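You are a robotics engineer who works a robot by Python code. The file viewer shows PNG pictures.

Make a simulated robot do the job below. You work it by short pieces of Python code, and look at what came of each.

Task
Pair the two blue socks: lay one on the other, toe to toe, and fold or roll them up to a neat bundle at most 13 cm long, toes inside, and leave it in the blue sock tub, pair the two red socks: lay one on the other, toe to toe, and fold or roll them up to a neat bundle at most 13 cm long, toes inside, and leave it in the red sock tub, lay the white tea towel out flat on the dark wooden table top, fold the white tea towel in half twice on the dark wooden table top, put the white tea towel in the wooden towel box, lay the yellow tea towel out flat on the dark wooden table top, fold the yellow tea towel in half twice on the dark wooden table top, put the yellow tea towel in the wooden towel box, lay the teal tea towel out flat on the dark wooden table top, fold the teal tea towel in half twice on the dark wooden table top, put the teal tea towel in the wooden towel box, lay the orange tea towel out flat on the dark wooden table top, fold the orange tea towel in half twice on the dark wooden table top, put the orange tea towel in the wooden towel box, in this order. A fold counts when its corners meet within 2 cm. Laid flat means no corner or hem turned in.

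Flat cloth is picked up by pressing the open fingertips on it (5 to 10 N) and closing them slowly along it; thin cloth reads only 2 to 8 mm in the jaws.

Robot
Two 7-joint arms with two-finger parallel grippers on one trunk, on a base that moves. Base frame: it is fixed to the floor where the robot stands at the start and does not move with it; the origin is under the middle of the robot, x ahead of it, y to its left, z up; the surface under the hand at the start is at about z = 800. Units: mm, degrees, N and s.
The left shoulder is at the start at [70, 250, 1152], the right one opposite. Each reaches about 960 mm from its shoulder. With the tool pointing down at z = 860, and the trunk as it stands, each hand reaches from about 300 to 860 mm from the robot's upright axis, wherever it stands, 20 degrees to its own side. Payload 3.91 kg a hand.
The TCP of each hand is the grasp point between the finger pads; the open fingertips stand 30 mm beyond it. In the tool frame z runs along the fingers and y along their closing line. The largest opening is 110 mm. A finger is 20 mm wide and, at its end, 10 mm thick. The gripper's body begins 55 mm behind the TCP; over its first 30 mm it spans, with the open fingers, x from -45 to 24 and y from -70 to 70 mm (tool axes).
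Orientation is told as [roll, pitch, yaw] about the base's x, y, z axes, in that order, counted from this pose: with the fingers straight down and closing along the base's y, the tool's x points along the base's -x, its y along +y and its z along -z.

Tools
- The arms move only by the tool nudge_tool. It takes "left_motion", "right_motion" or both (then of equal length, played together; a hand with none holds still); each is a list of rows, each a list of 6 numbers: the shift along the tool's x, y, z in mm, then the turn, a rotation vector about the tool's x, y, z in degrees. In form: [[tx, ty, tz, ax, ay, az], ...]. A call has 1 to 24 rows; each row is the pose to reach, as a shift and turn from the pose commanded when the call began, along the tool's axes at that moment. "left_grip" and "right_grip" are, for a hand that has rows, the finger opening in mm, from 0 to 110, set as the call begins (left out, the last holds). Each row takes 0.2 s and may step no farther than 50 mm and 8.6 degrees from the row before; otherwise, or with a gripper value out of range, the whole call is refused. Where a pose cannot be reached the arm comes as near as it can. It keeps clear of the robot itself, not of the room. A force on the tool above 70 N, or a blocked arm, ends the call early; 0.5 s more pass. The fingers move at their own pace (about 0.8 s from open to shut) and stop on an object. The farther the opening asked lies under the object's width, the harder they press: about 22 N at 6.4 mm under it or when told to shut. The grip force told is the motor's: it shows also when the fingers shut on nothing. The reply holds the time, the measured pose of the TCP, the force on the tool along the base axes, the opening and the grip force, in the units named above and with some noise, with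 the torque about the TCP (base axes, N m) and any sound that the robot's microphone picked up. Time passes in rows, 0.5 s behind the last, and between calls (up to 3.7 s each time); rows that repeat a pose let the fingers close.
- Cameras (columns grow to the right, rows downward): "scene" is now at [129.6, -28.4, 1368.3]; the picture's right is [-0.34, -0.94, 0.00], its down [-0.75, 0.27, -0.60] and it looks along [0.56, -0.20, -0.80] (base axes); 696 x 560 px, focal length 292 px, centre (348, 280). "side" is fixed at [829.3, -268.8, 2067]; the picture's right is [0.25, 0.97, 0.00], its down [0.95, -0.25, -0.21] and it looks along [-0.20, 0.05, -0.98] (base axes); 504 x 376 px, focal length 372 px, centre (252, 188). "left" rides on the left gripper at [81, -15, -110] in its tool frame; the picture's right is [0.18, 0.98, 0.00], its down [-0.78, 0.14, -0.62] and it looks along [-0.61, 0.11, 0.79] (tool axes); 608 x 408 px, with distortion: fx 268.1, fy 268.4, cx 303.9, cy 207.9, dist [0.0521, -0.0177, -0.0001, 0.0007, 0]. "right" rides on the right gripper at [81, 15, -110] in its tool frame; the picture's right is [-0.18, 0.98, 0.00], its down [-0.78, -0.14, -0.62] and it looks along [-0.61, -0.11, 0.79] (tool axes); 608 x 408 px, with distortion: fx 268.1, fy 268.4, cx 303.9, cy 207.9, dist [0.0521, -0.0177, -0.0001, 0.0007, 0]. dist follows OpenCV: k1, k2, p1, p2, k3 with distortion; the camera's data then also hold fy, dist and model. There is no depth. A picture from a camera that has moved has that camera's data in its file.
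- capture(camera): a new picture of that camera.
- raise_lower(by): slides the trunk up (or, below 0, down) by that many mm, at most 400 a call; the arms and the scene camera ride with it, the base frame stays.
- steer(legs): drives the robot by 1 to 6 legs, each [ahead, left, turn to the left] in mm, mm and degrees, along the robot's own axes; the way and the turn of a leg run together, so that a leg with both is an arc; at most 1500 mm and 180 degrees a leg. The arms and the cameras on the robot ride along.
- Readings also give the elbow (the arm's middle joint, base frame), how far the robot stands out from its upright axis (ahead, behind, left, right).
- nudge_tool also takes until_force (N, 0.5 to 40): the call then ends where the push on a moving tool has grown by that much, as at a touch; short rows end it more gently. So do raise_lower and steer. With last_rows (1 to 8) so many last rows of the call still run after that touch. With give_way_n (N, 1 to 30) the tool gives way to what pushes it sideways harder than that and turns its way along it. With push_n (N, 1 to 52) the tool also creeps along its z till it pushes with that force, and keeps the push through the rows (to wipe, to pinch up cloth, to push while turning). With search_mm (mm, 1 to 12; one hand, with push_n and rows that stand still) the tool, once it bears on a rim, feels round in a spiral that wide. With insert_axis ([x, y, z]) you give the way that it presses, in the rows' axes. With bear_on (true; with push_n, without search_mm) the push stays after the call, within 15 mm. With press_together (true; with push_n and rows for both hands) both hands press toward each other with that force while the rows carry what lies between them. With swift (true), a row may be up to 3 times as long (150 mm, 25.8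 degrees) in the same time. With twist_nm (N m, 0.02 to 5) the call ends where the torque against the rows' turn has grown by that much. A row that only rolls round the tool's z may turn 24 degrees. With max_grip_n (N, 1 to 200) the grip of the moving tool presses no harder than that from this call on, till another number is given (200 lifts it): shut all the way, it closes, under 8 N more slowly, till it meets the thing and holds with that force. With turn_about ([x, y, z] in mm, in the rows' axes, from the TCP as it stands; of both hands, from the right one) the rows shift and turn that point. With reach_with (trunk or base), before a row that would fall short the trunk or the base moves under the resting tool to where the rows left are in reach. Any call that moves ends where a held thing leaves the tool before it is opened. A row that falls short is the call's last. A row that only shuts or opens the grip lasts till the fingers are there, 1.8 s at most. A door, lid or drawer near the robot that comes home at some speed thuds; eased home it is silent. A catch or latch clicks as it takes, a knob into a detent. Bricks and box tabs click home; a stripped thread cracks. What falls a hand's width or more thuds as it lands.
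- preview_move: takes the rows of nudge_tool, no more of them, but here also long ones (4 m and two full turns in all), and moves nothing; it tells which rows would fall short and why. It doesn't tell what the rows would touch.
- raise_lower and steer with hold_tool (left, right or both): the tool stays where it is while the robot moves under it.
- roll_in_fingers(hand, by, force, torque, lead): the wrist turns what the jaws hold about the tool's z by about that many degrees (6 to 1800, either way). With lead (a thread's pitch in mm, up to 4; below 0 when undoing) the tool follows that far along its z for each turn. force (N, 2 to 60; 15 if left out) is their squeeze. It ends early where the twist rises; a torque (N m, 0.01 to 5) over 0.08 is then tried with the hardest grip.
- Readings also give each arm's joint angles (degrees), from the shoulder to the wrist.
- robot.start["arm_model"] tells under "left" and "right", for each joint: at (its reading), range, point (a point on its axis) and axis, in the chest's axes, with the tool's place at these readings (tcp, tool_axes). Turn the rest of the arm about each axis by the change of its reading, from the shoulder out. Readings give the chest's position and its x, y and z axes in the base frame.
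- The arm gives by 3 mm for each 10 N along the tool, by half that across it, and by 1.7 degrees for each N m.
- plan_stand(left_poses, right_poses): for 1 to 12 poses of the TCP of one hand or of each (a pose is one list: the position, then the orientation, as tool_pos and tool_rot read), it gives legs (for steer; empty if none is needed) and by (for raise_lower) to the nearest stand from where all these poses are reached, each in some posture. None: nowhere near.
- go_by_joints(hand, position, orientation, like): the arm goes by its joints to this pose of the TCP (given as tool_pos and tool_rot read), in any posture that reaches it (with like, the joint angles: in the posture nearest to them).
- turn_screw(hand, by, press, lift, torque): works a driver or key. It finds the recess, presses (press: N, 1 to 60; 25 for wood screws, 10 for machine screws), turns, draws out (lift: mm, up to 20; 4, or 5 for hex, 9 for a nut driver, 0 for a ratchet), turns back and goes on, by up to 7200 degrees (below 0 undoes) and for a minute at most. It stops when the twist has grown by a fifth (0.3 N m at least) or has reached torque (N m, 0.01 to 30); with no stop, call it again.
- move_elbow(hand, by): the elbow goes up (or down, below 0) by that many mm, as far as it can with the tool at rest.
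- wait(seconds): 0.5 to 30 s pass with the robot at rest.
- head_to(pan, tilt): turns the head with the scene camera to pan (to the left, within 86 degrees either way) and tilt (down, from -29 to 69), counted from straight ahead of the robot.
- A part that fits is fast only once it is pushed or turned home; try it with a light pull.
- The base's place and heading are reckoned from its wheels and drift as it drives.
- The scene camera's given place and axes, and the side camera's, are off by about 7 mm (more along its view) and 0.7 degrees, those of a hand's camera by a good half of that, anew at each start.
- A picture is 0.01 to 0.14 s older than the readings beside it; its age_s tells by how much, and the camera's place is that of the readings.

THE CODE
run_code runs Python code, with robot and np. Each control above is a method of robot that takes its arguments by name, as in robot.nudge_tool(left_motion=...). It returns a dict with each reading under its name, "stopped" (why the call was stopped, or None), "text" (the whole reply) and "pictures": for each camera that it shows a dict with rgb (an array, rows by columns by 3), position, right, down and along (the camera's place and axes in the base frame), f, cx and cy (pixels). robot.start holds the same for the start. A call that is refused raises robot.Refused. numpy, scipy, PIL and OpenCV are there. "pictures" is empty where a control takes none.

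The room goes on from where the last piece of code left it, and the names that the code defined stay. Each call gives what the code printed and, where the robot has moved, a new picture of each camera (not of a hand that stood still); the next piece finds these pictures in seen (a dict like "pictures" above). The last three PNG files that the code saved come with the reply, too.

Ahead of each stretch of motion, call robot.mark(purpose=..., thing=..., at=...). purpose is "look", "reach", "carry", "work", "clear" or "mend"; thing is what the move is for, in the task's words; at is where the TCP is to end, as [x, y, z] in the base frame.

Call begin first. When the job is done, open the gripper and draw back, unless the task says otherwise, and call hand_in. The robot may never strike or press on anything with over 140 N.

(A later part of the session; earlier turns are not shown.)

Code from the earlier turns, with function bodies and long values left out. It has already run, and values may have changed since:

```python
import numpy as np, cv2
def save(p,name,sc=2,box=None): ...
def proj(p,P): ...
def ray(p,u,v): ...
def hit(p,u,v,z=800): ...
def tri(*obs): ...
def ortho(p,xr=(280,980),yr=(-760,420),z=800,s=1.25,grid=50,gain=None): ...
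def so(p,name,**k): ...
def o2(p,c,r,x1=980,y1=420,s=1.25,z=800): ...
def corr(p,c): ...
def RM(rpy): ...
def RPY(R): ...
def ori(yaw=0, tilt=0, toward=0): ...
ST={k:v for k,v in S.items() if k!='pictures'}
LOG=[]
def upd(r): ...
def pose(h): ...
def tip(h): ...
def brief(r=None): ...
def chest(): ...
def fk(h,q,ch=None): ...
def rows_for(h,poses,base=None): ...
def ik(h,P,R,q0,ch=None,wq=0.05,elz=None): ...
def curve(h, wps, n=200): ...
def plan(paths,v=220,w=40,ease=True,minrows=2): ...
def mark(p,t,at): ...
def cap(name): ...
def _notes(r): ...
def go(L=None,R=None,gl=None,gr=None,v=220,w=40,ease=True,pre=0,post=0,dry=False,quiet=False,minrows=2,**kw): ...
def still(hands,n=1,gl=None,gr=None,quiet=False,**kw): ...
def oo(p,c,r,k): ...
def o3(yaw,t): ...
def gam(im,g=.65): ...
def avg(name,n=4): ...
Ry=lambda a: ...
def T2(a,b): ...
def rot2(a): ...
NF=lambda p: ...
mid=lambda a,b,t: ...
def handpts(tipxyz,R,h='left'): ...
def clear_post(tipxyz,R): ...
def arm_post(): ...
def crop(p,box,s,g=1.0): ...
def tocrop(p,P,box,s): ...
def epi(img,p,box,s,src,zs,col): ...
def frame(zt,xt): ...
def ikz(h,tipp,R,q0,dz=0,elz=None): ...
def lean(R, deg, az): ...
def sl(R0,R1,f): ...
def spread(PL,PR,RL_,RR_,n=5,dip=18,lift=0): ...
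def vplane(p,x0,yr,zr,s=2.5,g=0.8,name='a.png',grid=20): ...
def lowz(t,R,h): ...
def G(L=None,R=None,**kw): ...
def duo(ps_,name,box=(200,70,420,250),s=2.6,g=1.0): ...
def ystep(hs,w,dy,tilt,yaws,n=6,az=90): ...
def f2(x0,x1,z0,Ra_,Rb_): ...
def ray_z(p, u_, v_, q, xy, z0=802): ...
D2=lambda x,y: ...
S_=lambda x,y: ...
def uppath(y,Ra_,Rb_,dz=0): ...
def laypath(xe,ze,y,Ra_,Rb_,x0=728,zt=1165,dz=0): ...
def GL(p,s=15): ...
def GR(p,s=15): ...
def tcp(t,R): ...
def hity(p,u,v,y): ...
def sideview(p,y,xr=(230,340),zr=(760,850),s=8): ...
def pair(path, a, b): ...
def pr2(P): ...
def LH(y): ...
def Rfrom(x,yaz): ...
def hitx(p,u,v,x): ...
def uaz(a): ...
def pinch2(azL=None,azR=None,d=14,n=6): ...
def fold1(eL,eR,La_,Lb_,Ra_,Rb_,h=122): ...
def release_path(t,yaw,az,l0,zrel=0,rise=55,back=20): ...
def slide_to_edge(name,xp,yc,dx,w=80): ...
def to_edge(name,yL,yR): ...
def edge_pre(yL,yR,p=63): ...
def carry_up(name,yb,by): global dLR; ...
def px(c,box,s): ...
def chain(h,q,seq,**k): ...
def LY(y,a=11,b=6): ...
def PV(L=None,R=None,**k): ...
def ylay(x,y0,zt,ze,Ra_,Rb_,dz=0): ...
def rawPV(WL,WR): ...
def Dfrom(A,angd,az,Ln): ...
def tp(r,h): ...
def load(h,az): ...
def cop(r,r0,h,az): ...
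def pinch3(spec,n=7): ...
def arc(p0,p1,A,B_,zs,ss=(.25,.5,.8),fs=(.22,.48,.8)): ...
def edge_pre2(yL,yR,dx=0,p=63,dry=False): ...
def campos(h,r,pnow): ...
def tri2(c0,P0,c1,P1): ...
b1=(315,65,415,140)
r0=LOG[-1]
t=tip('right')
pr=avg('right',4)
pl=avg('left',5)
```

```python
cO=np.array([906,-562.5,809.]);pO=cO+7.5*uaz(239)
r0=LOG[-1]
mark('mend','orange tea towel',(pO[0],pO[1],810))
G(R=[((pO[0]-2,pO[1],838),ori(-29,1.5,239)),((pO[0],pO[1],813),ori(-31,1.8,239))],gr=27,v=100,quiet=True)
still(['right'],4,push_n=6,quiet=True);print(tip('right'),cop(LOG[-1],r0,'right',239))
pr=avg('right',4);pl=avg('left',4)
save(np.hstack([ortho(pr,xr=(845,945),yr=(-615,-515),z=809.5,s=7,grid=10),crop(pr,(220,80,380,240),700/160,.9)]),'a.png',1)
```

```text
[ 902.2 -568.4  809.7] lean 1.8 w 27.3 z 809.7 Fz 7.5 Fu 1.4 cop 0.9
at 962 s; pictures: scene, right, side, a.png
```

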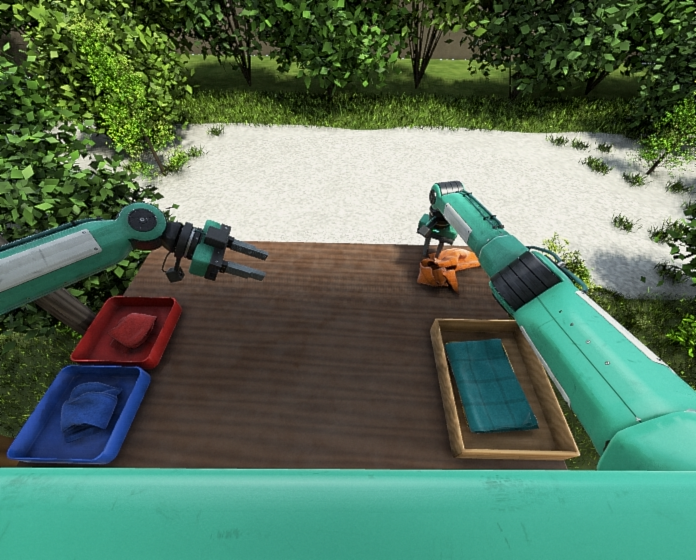

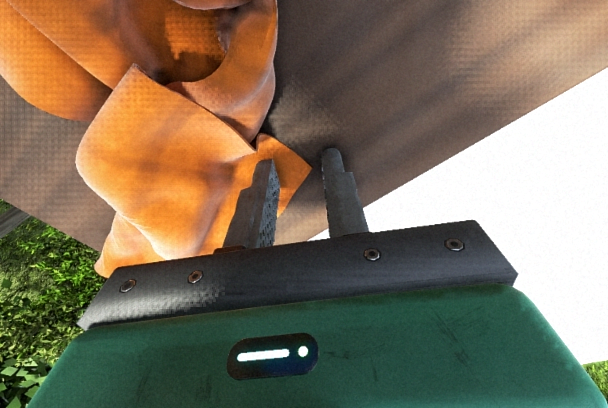

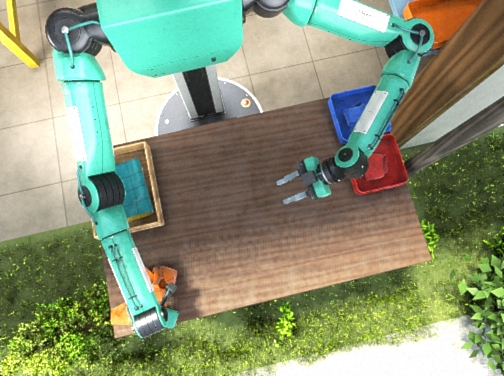

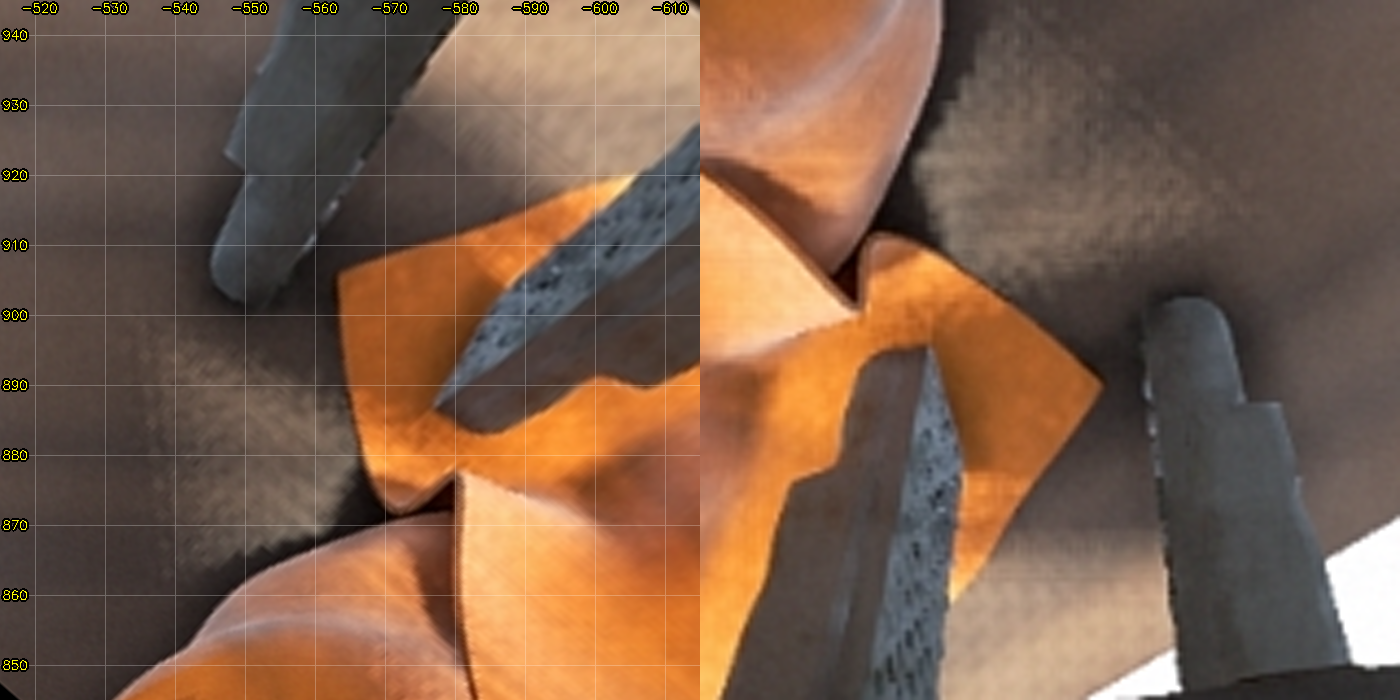

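```python
pinch3({'right':(239,[0,0,0,0,0,0],[3,6,9,11,11,11])},n=7)
pr=avg('right',4)
save(crop(pr,(220,80,380,240),5,.9),'a.png',1)
```

```text
t 963.1 stopped None
  left tcp [ 647.9  -98.7 1029.9] tip [ 650.1 -124.1 1014.1] rot [ -0.2 -58.2 -84.8] F [-0.4  1.   1.2] w 46.5 g 0.0 
      q [ 62.6  63.6 -73.7 108.2 125.8 -47.8 -63.7] el [ 348.1  299.1 1164.9]
  right tcp [ 897.9 -575.2  839.8] tip [ 897.5 -575.9  809.8] rot [ -1.6   0.  -30.9] F [0.8 1.6 7.1] w 1.8 g 21.8 
      q [ 63.8  13.  -49.3  30.4  47.5 -84.3  41.7] el [ 535.  -625.2 1087. ]
at 963 s; pictures: scene, right, side, a.png
```

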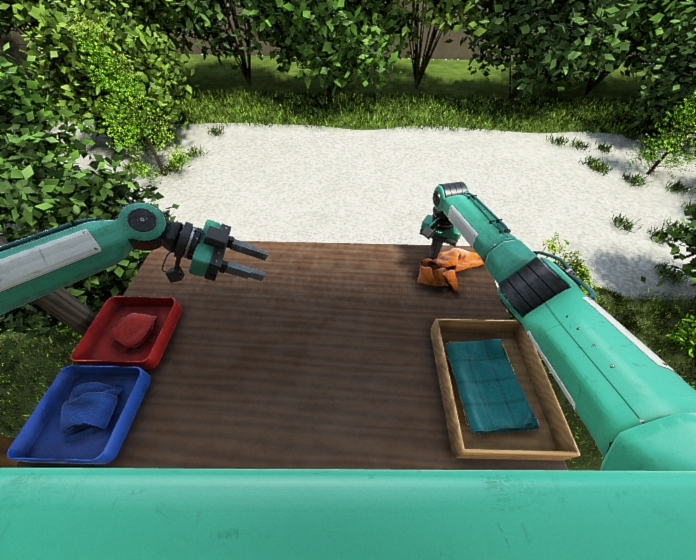

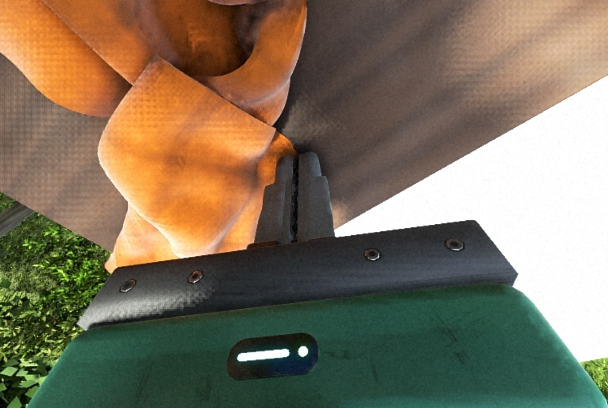

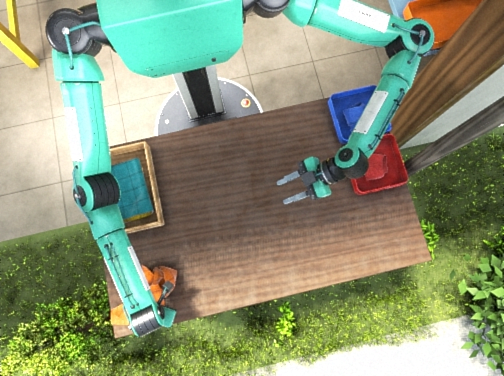

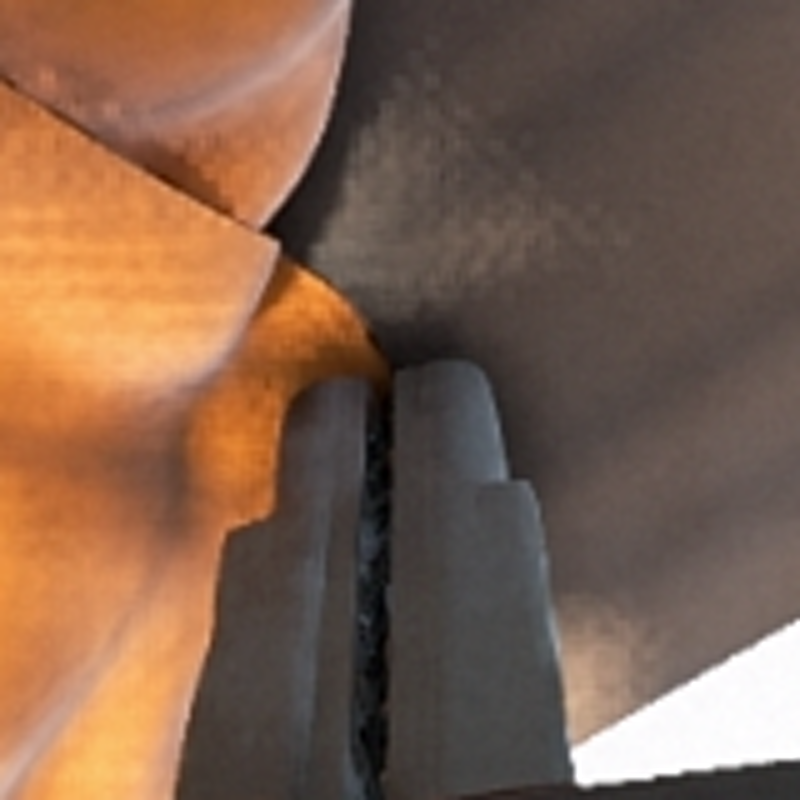

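```python
def RY(y,a=11,b=5): return lean(lean(ori(y),b,90),a,0)
WR=[((880,-578,900),RY(-31,3,0)),((850,-565,1060),RY(-31,7,2)),((805,-510,1215),RY(-31,10,4)),((765,-410,1288),RY(-31,12,6))]
mark('carry','orange tea towel',(665,-410,1288))
G(R=WR,v=200,max_grip_n=200,quiet=True)
upd(robot.steer(legs=[[-100,0,0]]));print(ST['robot x, y, heading'],ST['stopped']);brief()
for i in range(20): cap('side')
ps=avg('scene',3);pr=avg('right',3);pl=avg('left',3);pd=avg('side',3)
```

```text
[5.5, -303.0, 0.3] None
t 969.3 stopped None
  left tcp [ 549.2  -98.5 1029.1] tip [ 551.5 -123.9 1013.3] rot [ -0.3 -58.2 -84.5] F [-0.4  0.9  1.2] w 46.5 g 0.3 
      q [ 63.   63.6 -74.3 108.1 126.1 -47.6 -64. ] el [ 247.2  298.9 1167. ]
  right tcp [ 660.5 -415.2 1311.9] tip [ 666.6 -412.1 1282.7] rot [ 11.2  -7.1 -31. ] F [ 0.5  0.5 -0.8] w 1.6 g 21.9 
      q [ 103.5   27.2  -72.3   82.8   92.3 -103.4   87.8] el [ 429.9 -716.  1341. ]
at 977 s; pictures: scene, right, left, side
```

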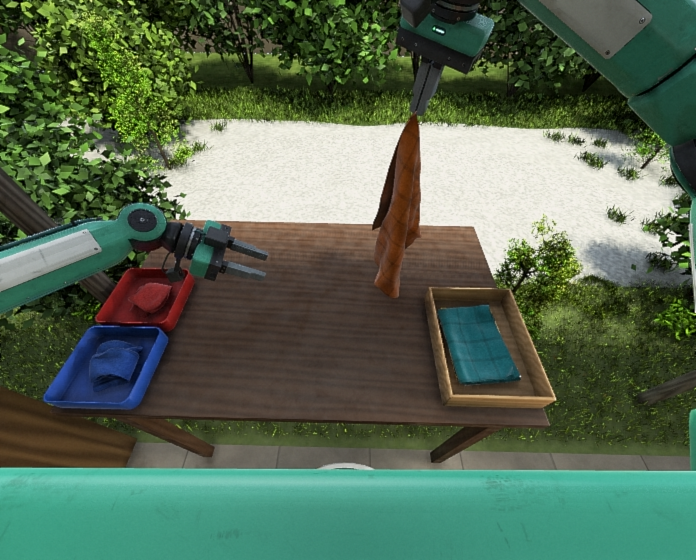

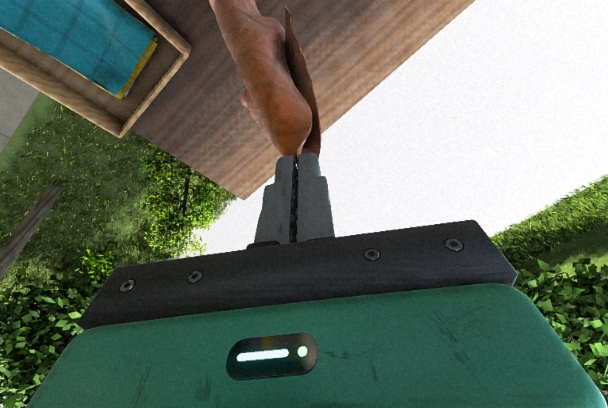

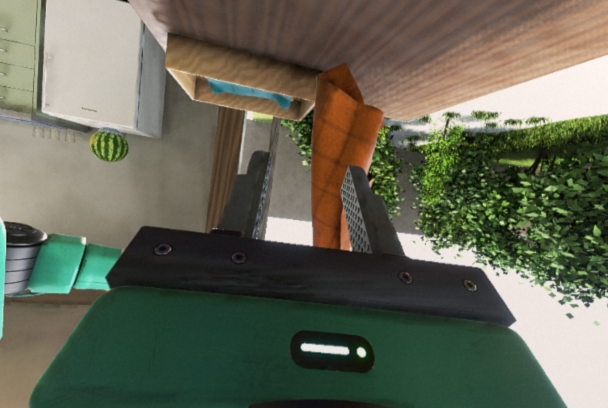

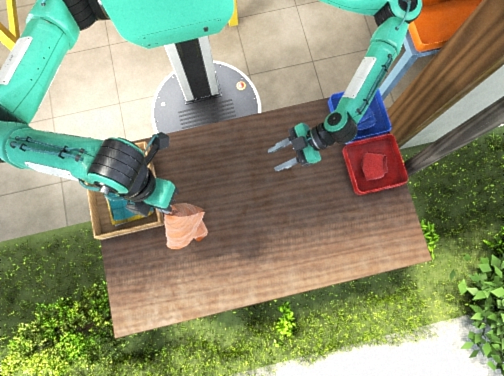

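```python
b1=(355,100,445,310);b2=(190,0,340,170);b3=(290,50,400,260);b4=(150,190,220,260)
save(np.hstack([crop(ps,b1,5,.6),crop(pl,b3,5,.7)]),'a.png',1)
save(np.hstack([crop(pr,b2,5,.65),crop(pd,b4,850/70,1.2)]),'b.png',1)
```

```text
at 977 s; pictures: a.png, b.png
```

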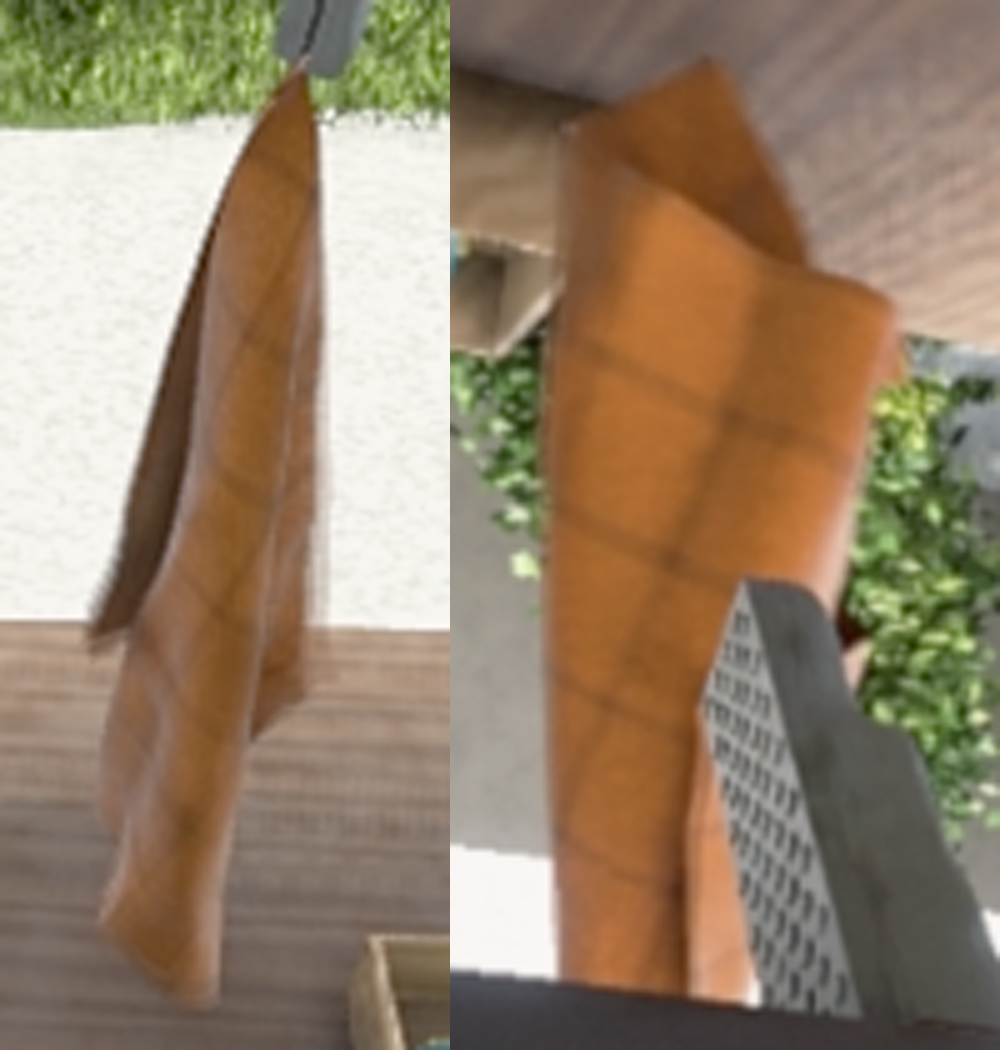

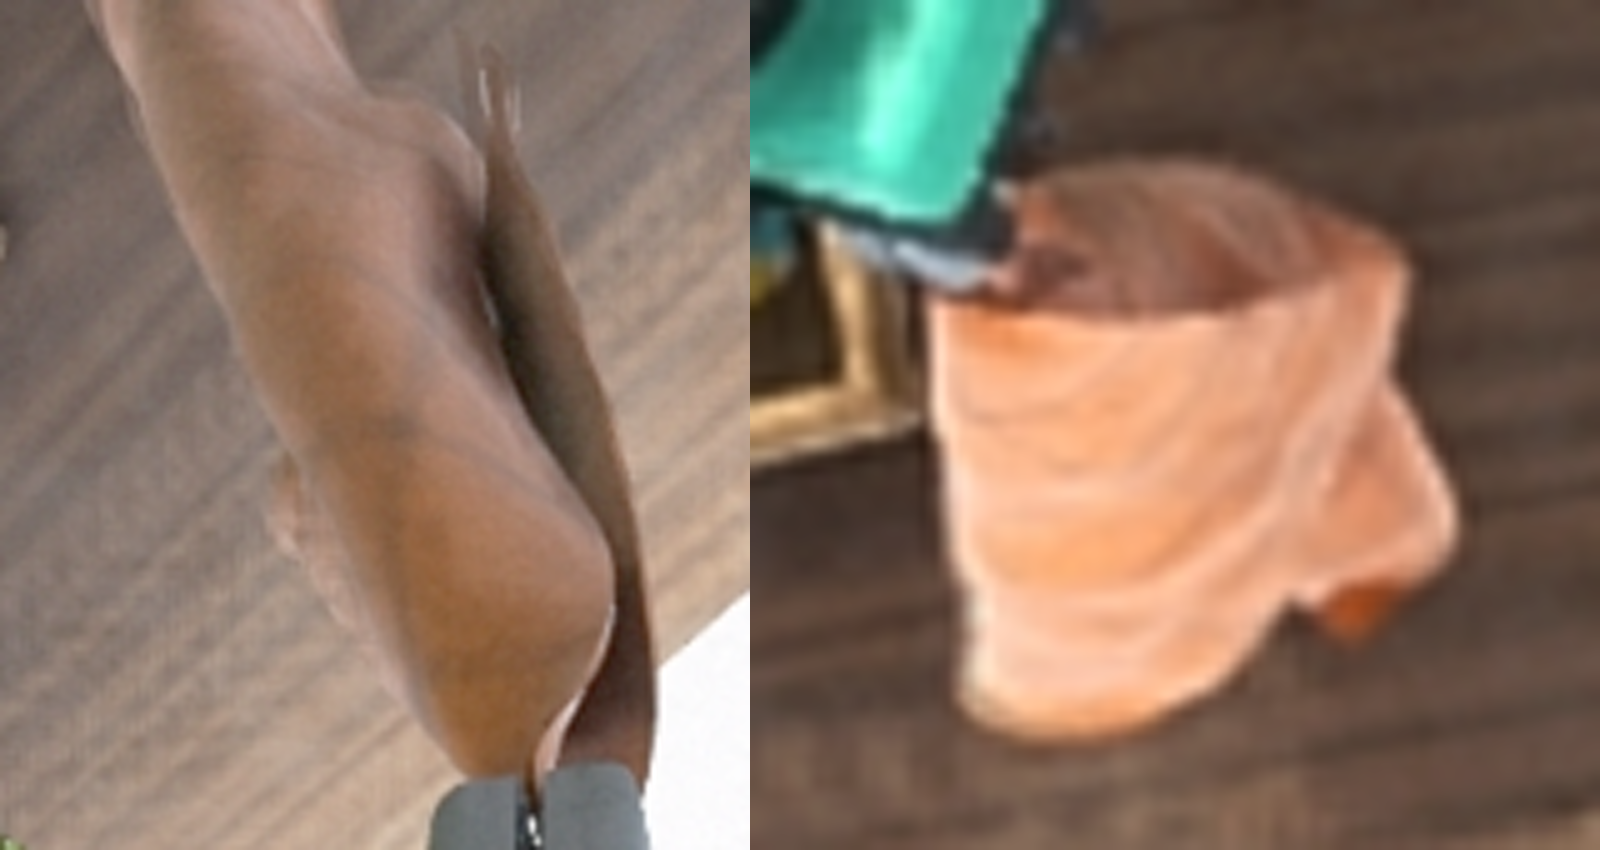

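```python
for i in range(40): cap('side')
ps=avg('scene',3);pr=avg('right',3);pl=avg('left',3);pd=avg('side',3)
save(np.hstack([crop(ps,b1,5,.6),crop(pl,b3,5,.7)]),'a.png',1)
save(np.hstack([crop(pr,b2,5,.65),crop(pd,b4,850/70,1.2)]),'b.png',1)
```

```text
at 981 s; pictures: a.png, b.png
```

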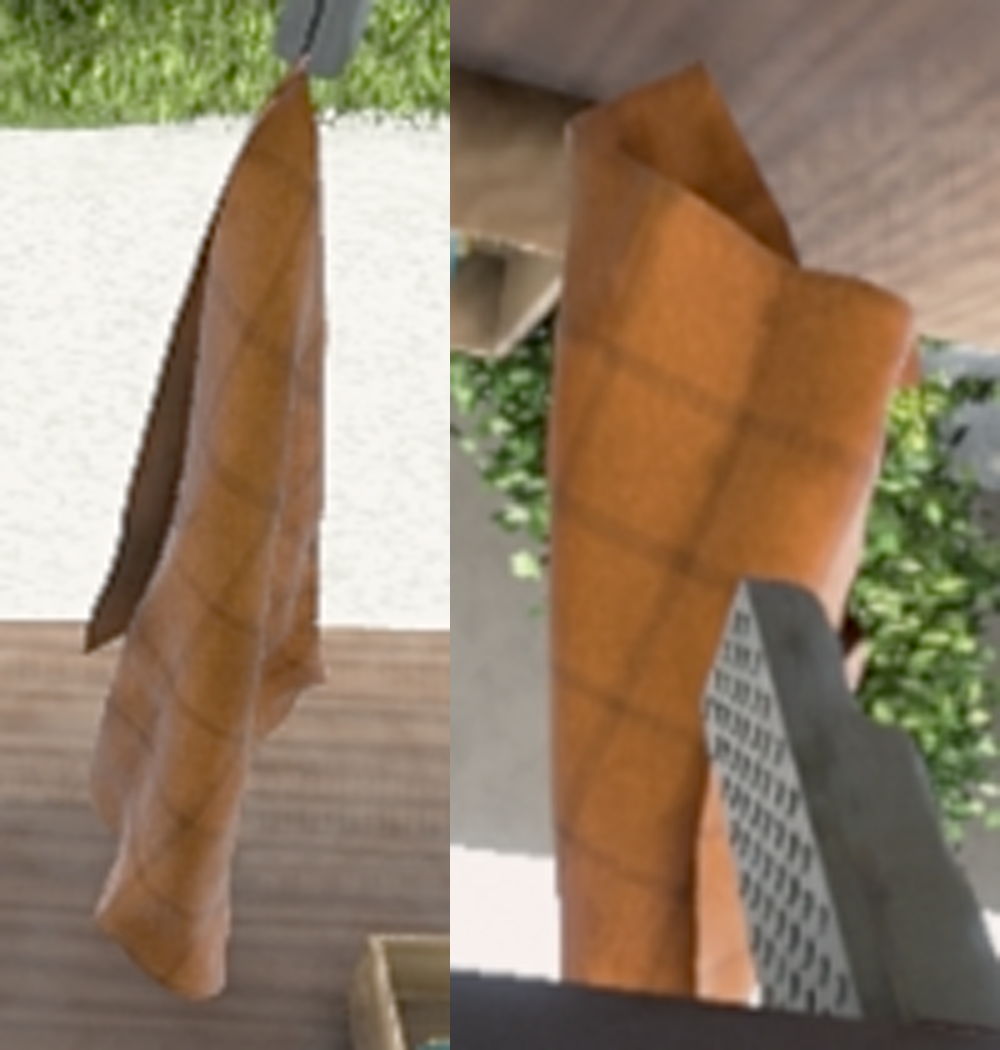

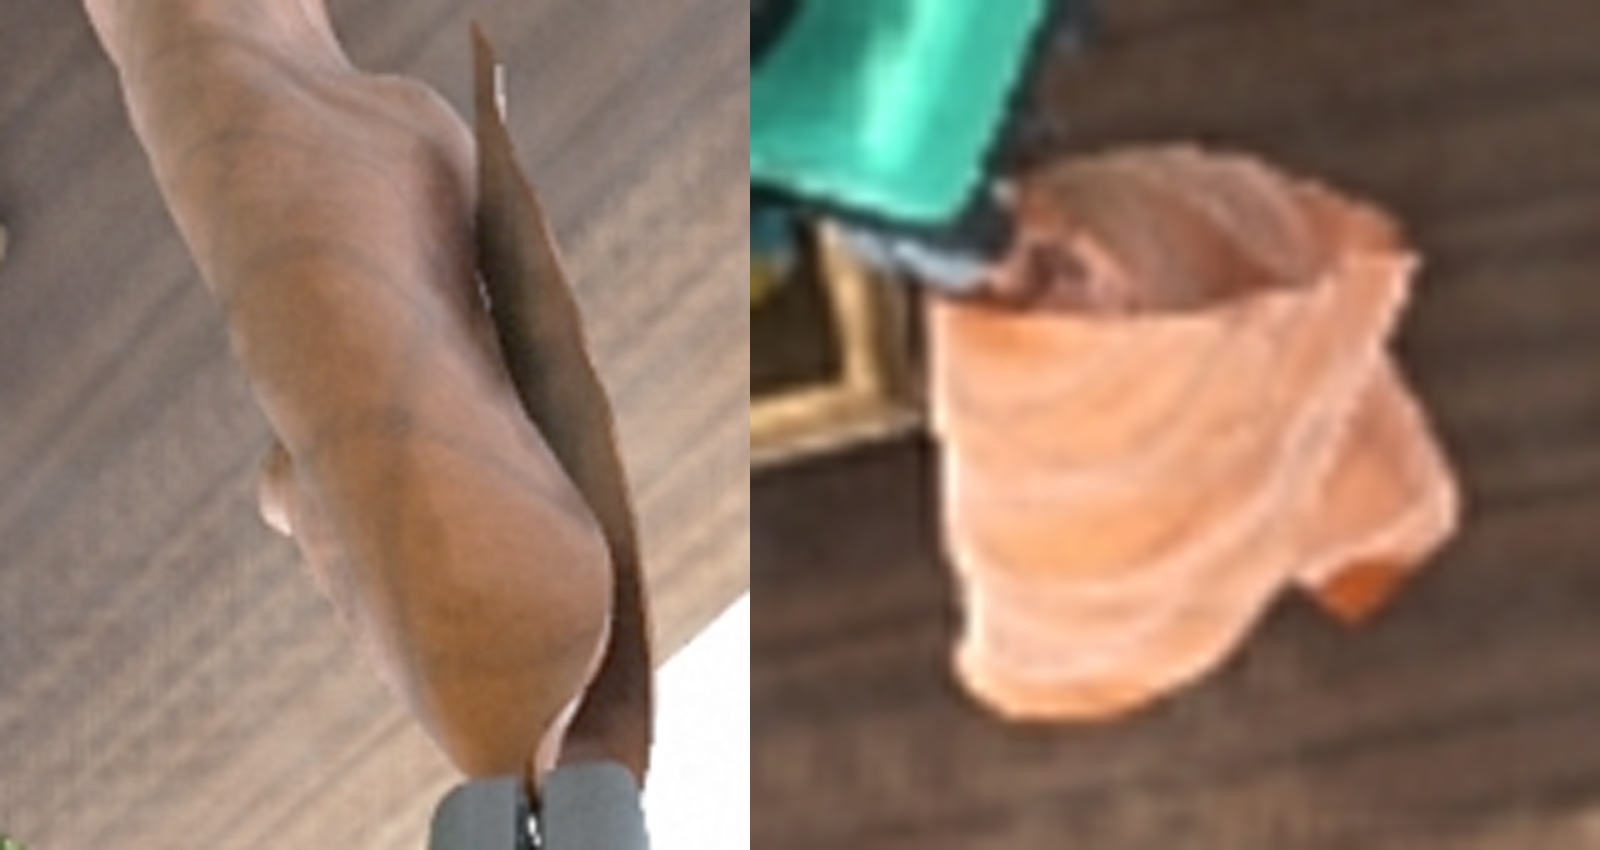

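```python
B,e=tri((ps,*px((85,652),b1,5)),(pr,*px((473,20),b2,5)));print(B,e,np.linalg.norm(B-tip('right')))
print(tocrop(pd,B,b4,850/70),tocrop(pl,B,b3,5))
for c in[(1420,258),(1385,340),(1330,440),(1290,560),(1220,660),(1100,718),(980,700)]:
    print(c,hit(pd,*px((c[0]-750,c[1]),b4,850/70),z=B[2]-8).round(1))
for c in[(473,20),(478,120),(475,220)]: print(c,hit(pr,*px(c,b2,5),z=B[2]-3).round(1))
print(pr['position'])
```

```text
[ 653.4 -355.3 1027.3] [0.5348962999890887, 0.5348962999890897] 261.98378966305506
(699, 266) (263, 720)
(1420, 258) [ 648.4 -362.1 1019.3]
(1385, 340) [ 665.1 -374.4 1019.3]
(1330, 440) [ 684.7 -392.1 1019.3]
(1290, 560) [ 709.4 -407.3 1019.3]
(1220, 660) [ 727.7 -428.  1019.3]
(1100, 718) [ 733.6 -457.6 1019.3]
(980, 700) [ 722.6 -483.4 1019.3]
(473, 20) [ 653.9 -355.7 1024.3]
(478, 120) [ 668.4 -367.5 1024.3]
(475, 220) [ 682.9 -381.9 1024.3]
[ 578.6 -373.5 1410.7]
at 981 s; pictures: none, as the robot has not moved
```

```python
Rg=o3(-38,77);ax=Rg[:,2];nout=uaz(52)
tB=np.array([672.5,-370.5,1030.])+5*nout
mark('reach','orange tea towel',tB)
WL=[((575,-225,1035),o3(-62,68)),(tB-62*ax,Rg)]
G(L=WL,gl=30,v=180,w=38)
pl=avg('left',3);ps=avg('scene',3);pr=avg('right',3)
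b3=(220,40,420,240)
save(np.hstack([crop(pl,b3,5,.7),crop(ps,(340,170,440,270),10,.6)]),'a.png',1)
save(crop(pr,(240,0,340,100),8,.7),'b.png',1)
print(tocrop(pl,B,b3,5))
```

```text
t 983.0 stopped None
  left tcp [ 603.7 -311.9 1051.4] tip [ 626.7 -329.9 1044.5] rot [ -0.6 -76.8 -37.5] F [0.3 1.4 0.5] w 29.6 g 0.0 
      q [ 37.6  27.  -54.6 117.3   8.1 -45.1  39. ] el [303.1 116.  968.8]
  right tcp [ 659.1 -416.3 1312.6] tip [ 665.3 -413.2 1283.4] rot [ 11.3  -7.2 -31. ] F [ 0.   0.1 -0.8] w 1.6 g 22.0 
      q [ 103.5   27.3  -72.3   82.9   92.3 -103.3   87.9] el [ 430.  -715.9 1342. ]
(430, 488)
at 983 s; pictures: scene, left, side, a.png, b.png
```

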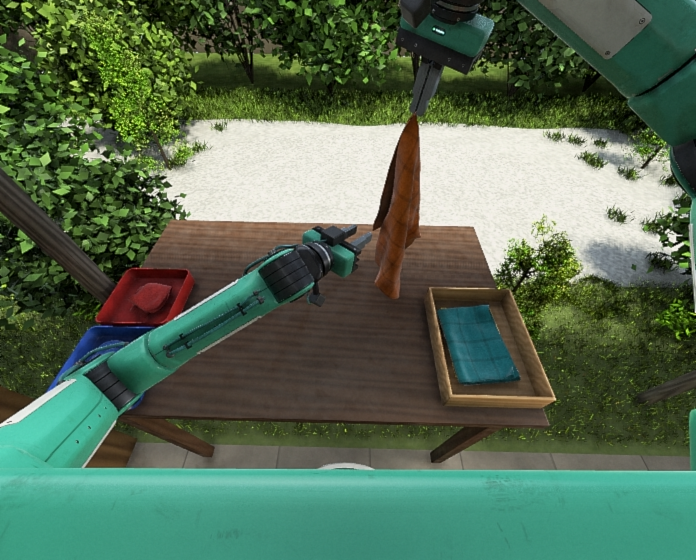

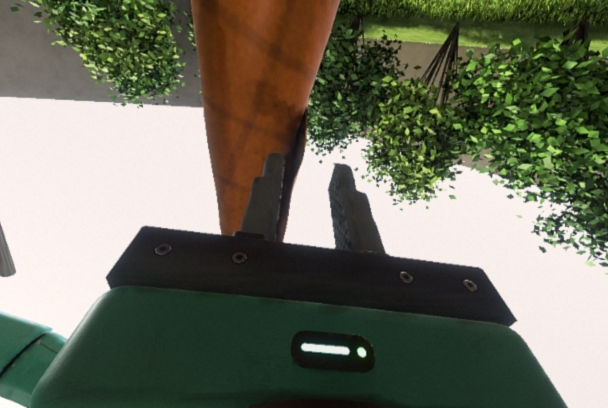

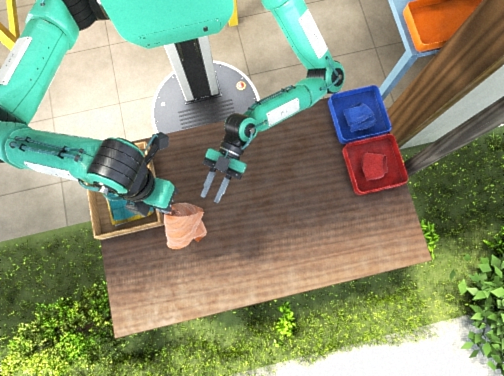

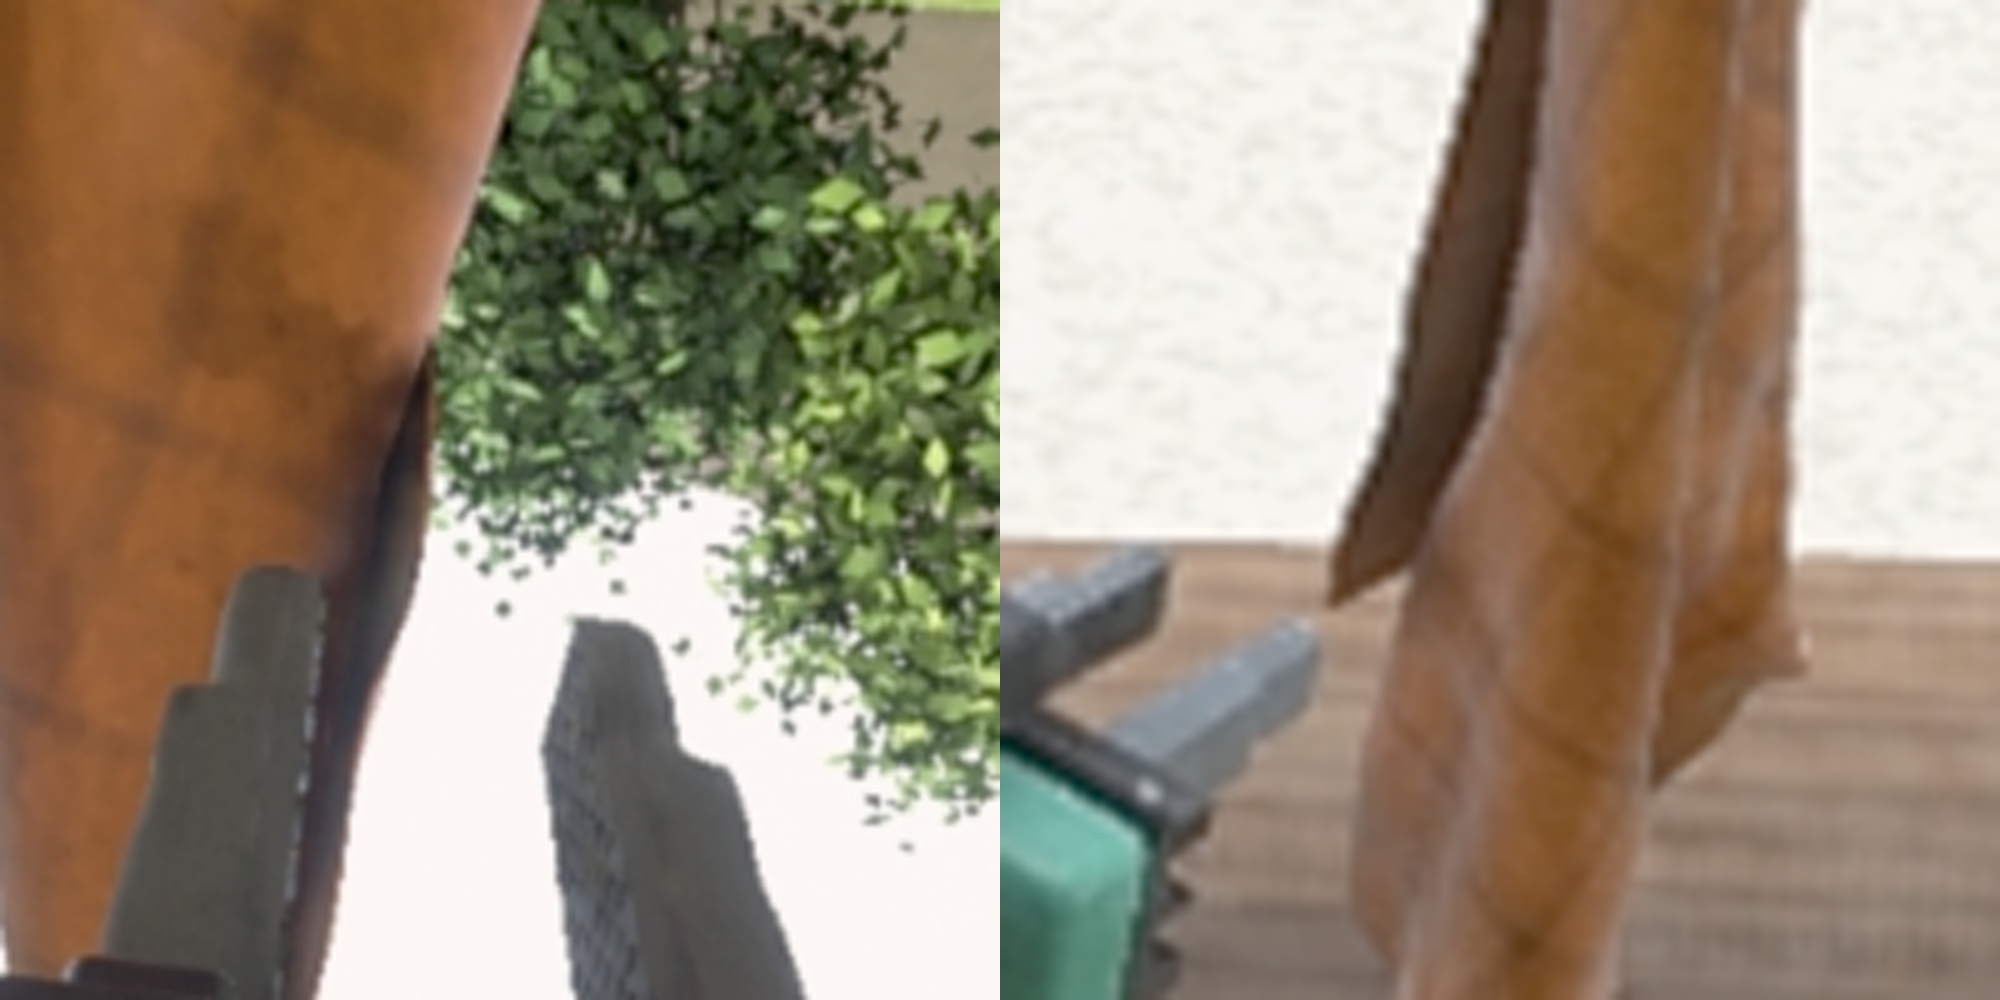

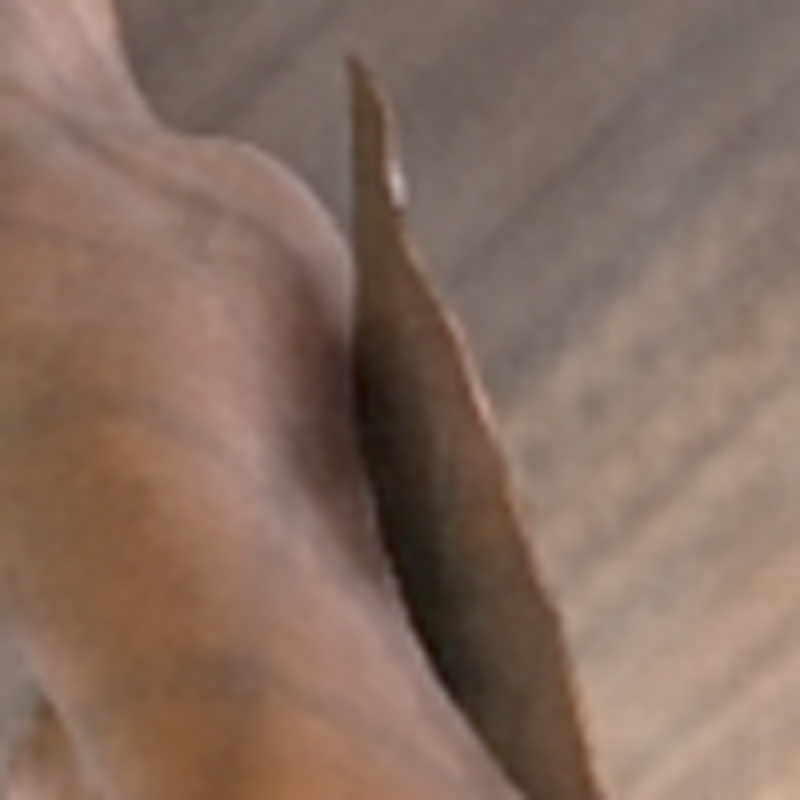

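```python
B,e=tri((ps,*px((332,607),(340,170),10)),(pr,*px((350,52),(240,0),8)));print(B,e)
p,R_=pose('left');t=tip('left')
print('B in tool axes from tip',R_.T@(B-t))
for c in[(420,520),(428,420),(432,350),(395,450),(345,540)]:
    d=ray(pl,*px(c,b3,5))
    for dep in(40,62):
        s=(dep-(pl['position']-t)@R_[:,2])/(d@R_[:,2]);print(c,dep,(R_.T@(pl['position']+s*d-t)).round(1),end=' ')
    print()
save(crop(pl,(270,90,340,190),10,.45),'a.png',1)
```

```text
[ 654.6 -358.5 1025.9] [0.2300319232195799, 0.23003192321958194]
B in tool axes from tip [ 9.1 -5.2 42.8]
(420, 520) 40 [ 3.2 -4.  40. ] (420, 520) 62 [-6.7 -2.4 62. ] 
(428, 420) 40 [18.  -5.4 40. ] (428, 420) 62 [ 9.9 -3.9 62. ] 
(432, 350) 40 [27.5 -6.5 40. ] (432, 350) 62 [20.5 -5.2 62. ] 
(395, 450) 40 [12.9 -9.3 40. ] (395, 450) 62 [ 4.2 -8.3 62. ] 
(345, 540) 40 [ -1.8 -14.5  40. ] (345, 540) 62 [-12.3 -14.1  62. ]
at 983 s; pictures: a.png
```

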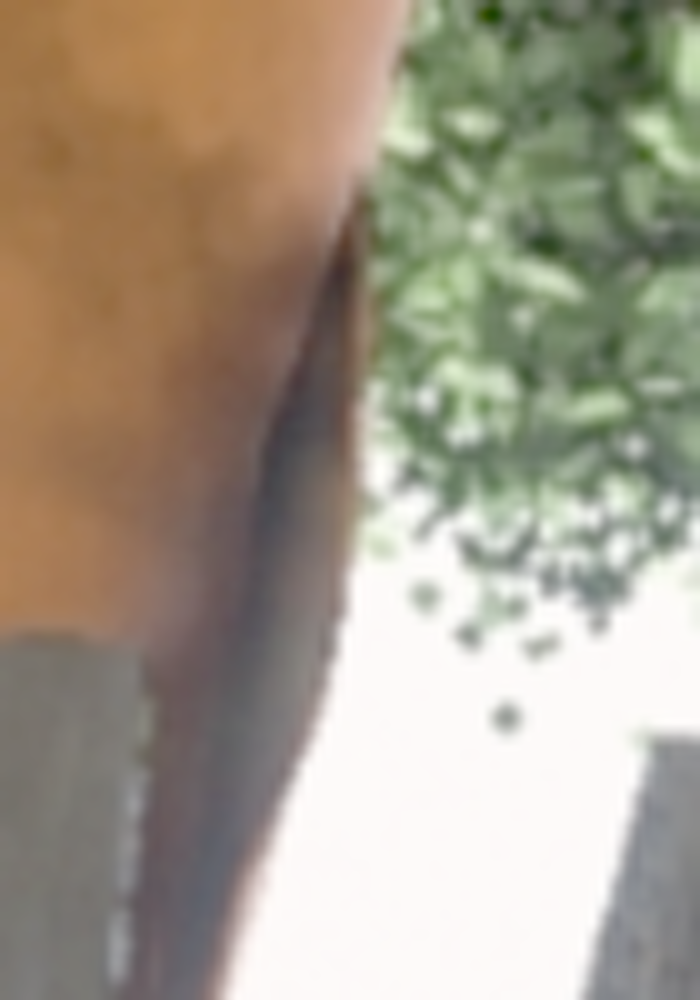

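```python
tB=t+R_@np.array([-1.5,5.5,64.5])
mark('reach','orange tea towel',tB)
G(L=[(t+R_@np.array([-1.5,5.5,30]),R_),(tB,R_)],v=70)
pl=avg('left',2);ps=avg('scene',2);pr=avg('right',2)
save(np.hstack([crop(pl,(250,100,380,240),6,.5),crop(pr,(240,0,340,105),8,.7)]),'a.png',1)
save(crop(ps,(340,190,420,270),10,.6),'b.png',1)
```

```text
t 985.4 stopped None
  left tcp [ 656.7 -346.2 1038.3] tip [ 679.7 -364.3 1031.4] rot [ -0.3 -76.8 -37.9] F [0.1 1.1 0.8] w 29.6 g 0.1 
      q [ 41.3  20.7 -55.8 105.6   9.  -40.5  36.9] el [332.1  75.1 973. ]
  right tcp [ 659.2 -416.6 1312.5] tip [ 665.4 -413.5 1283.3] rot [ 11.3  -7.2 -31. ] F [ 0.1  0.2 -0.7] w 1.6 g 21.7 
      q [ 103.5   27.3  -72.3   83.    92.3 -103.4   87.9] el [ 430.  -715.9 1342. ]
at 987 s; pictures: scene, left, side, a.png, b.png
```

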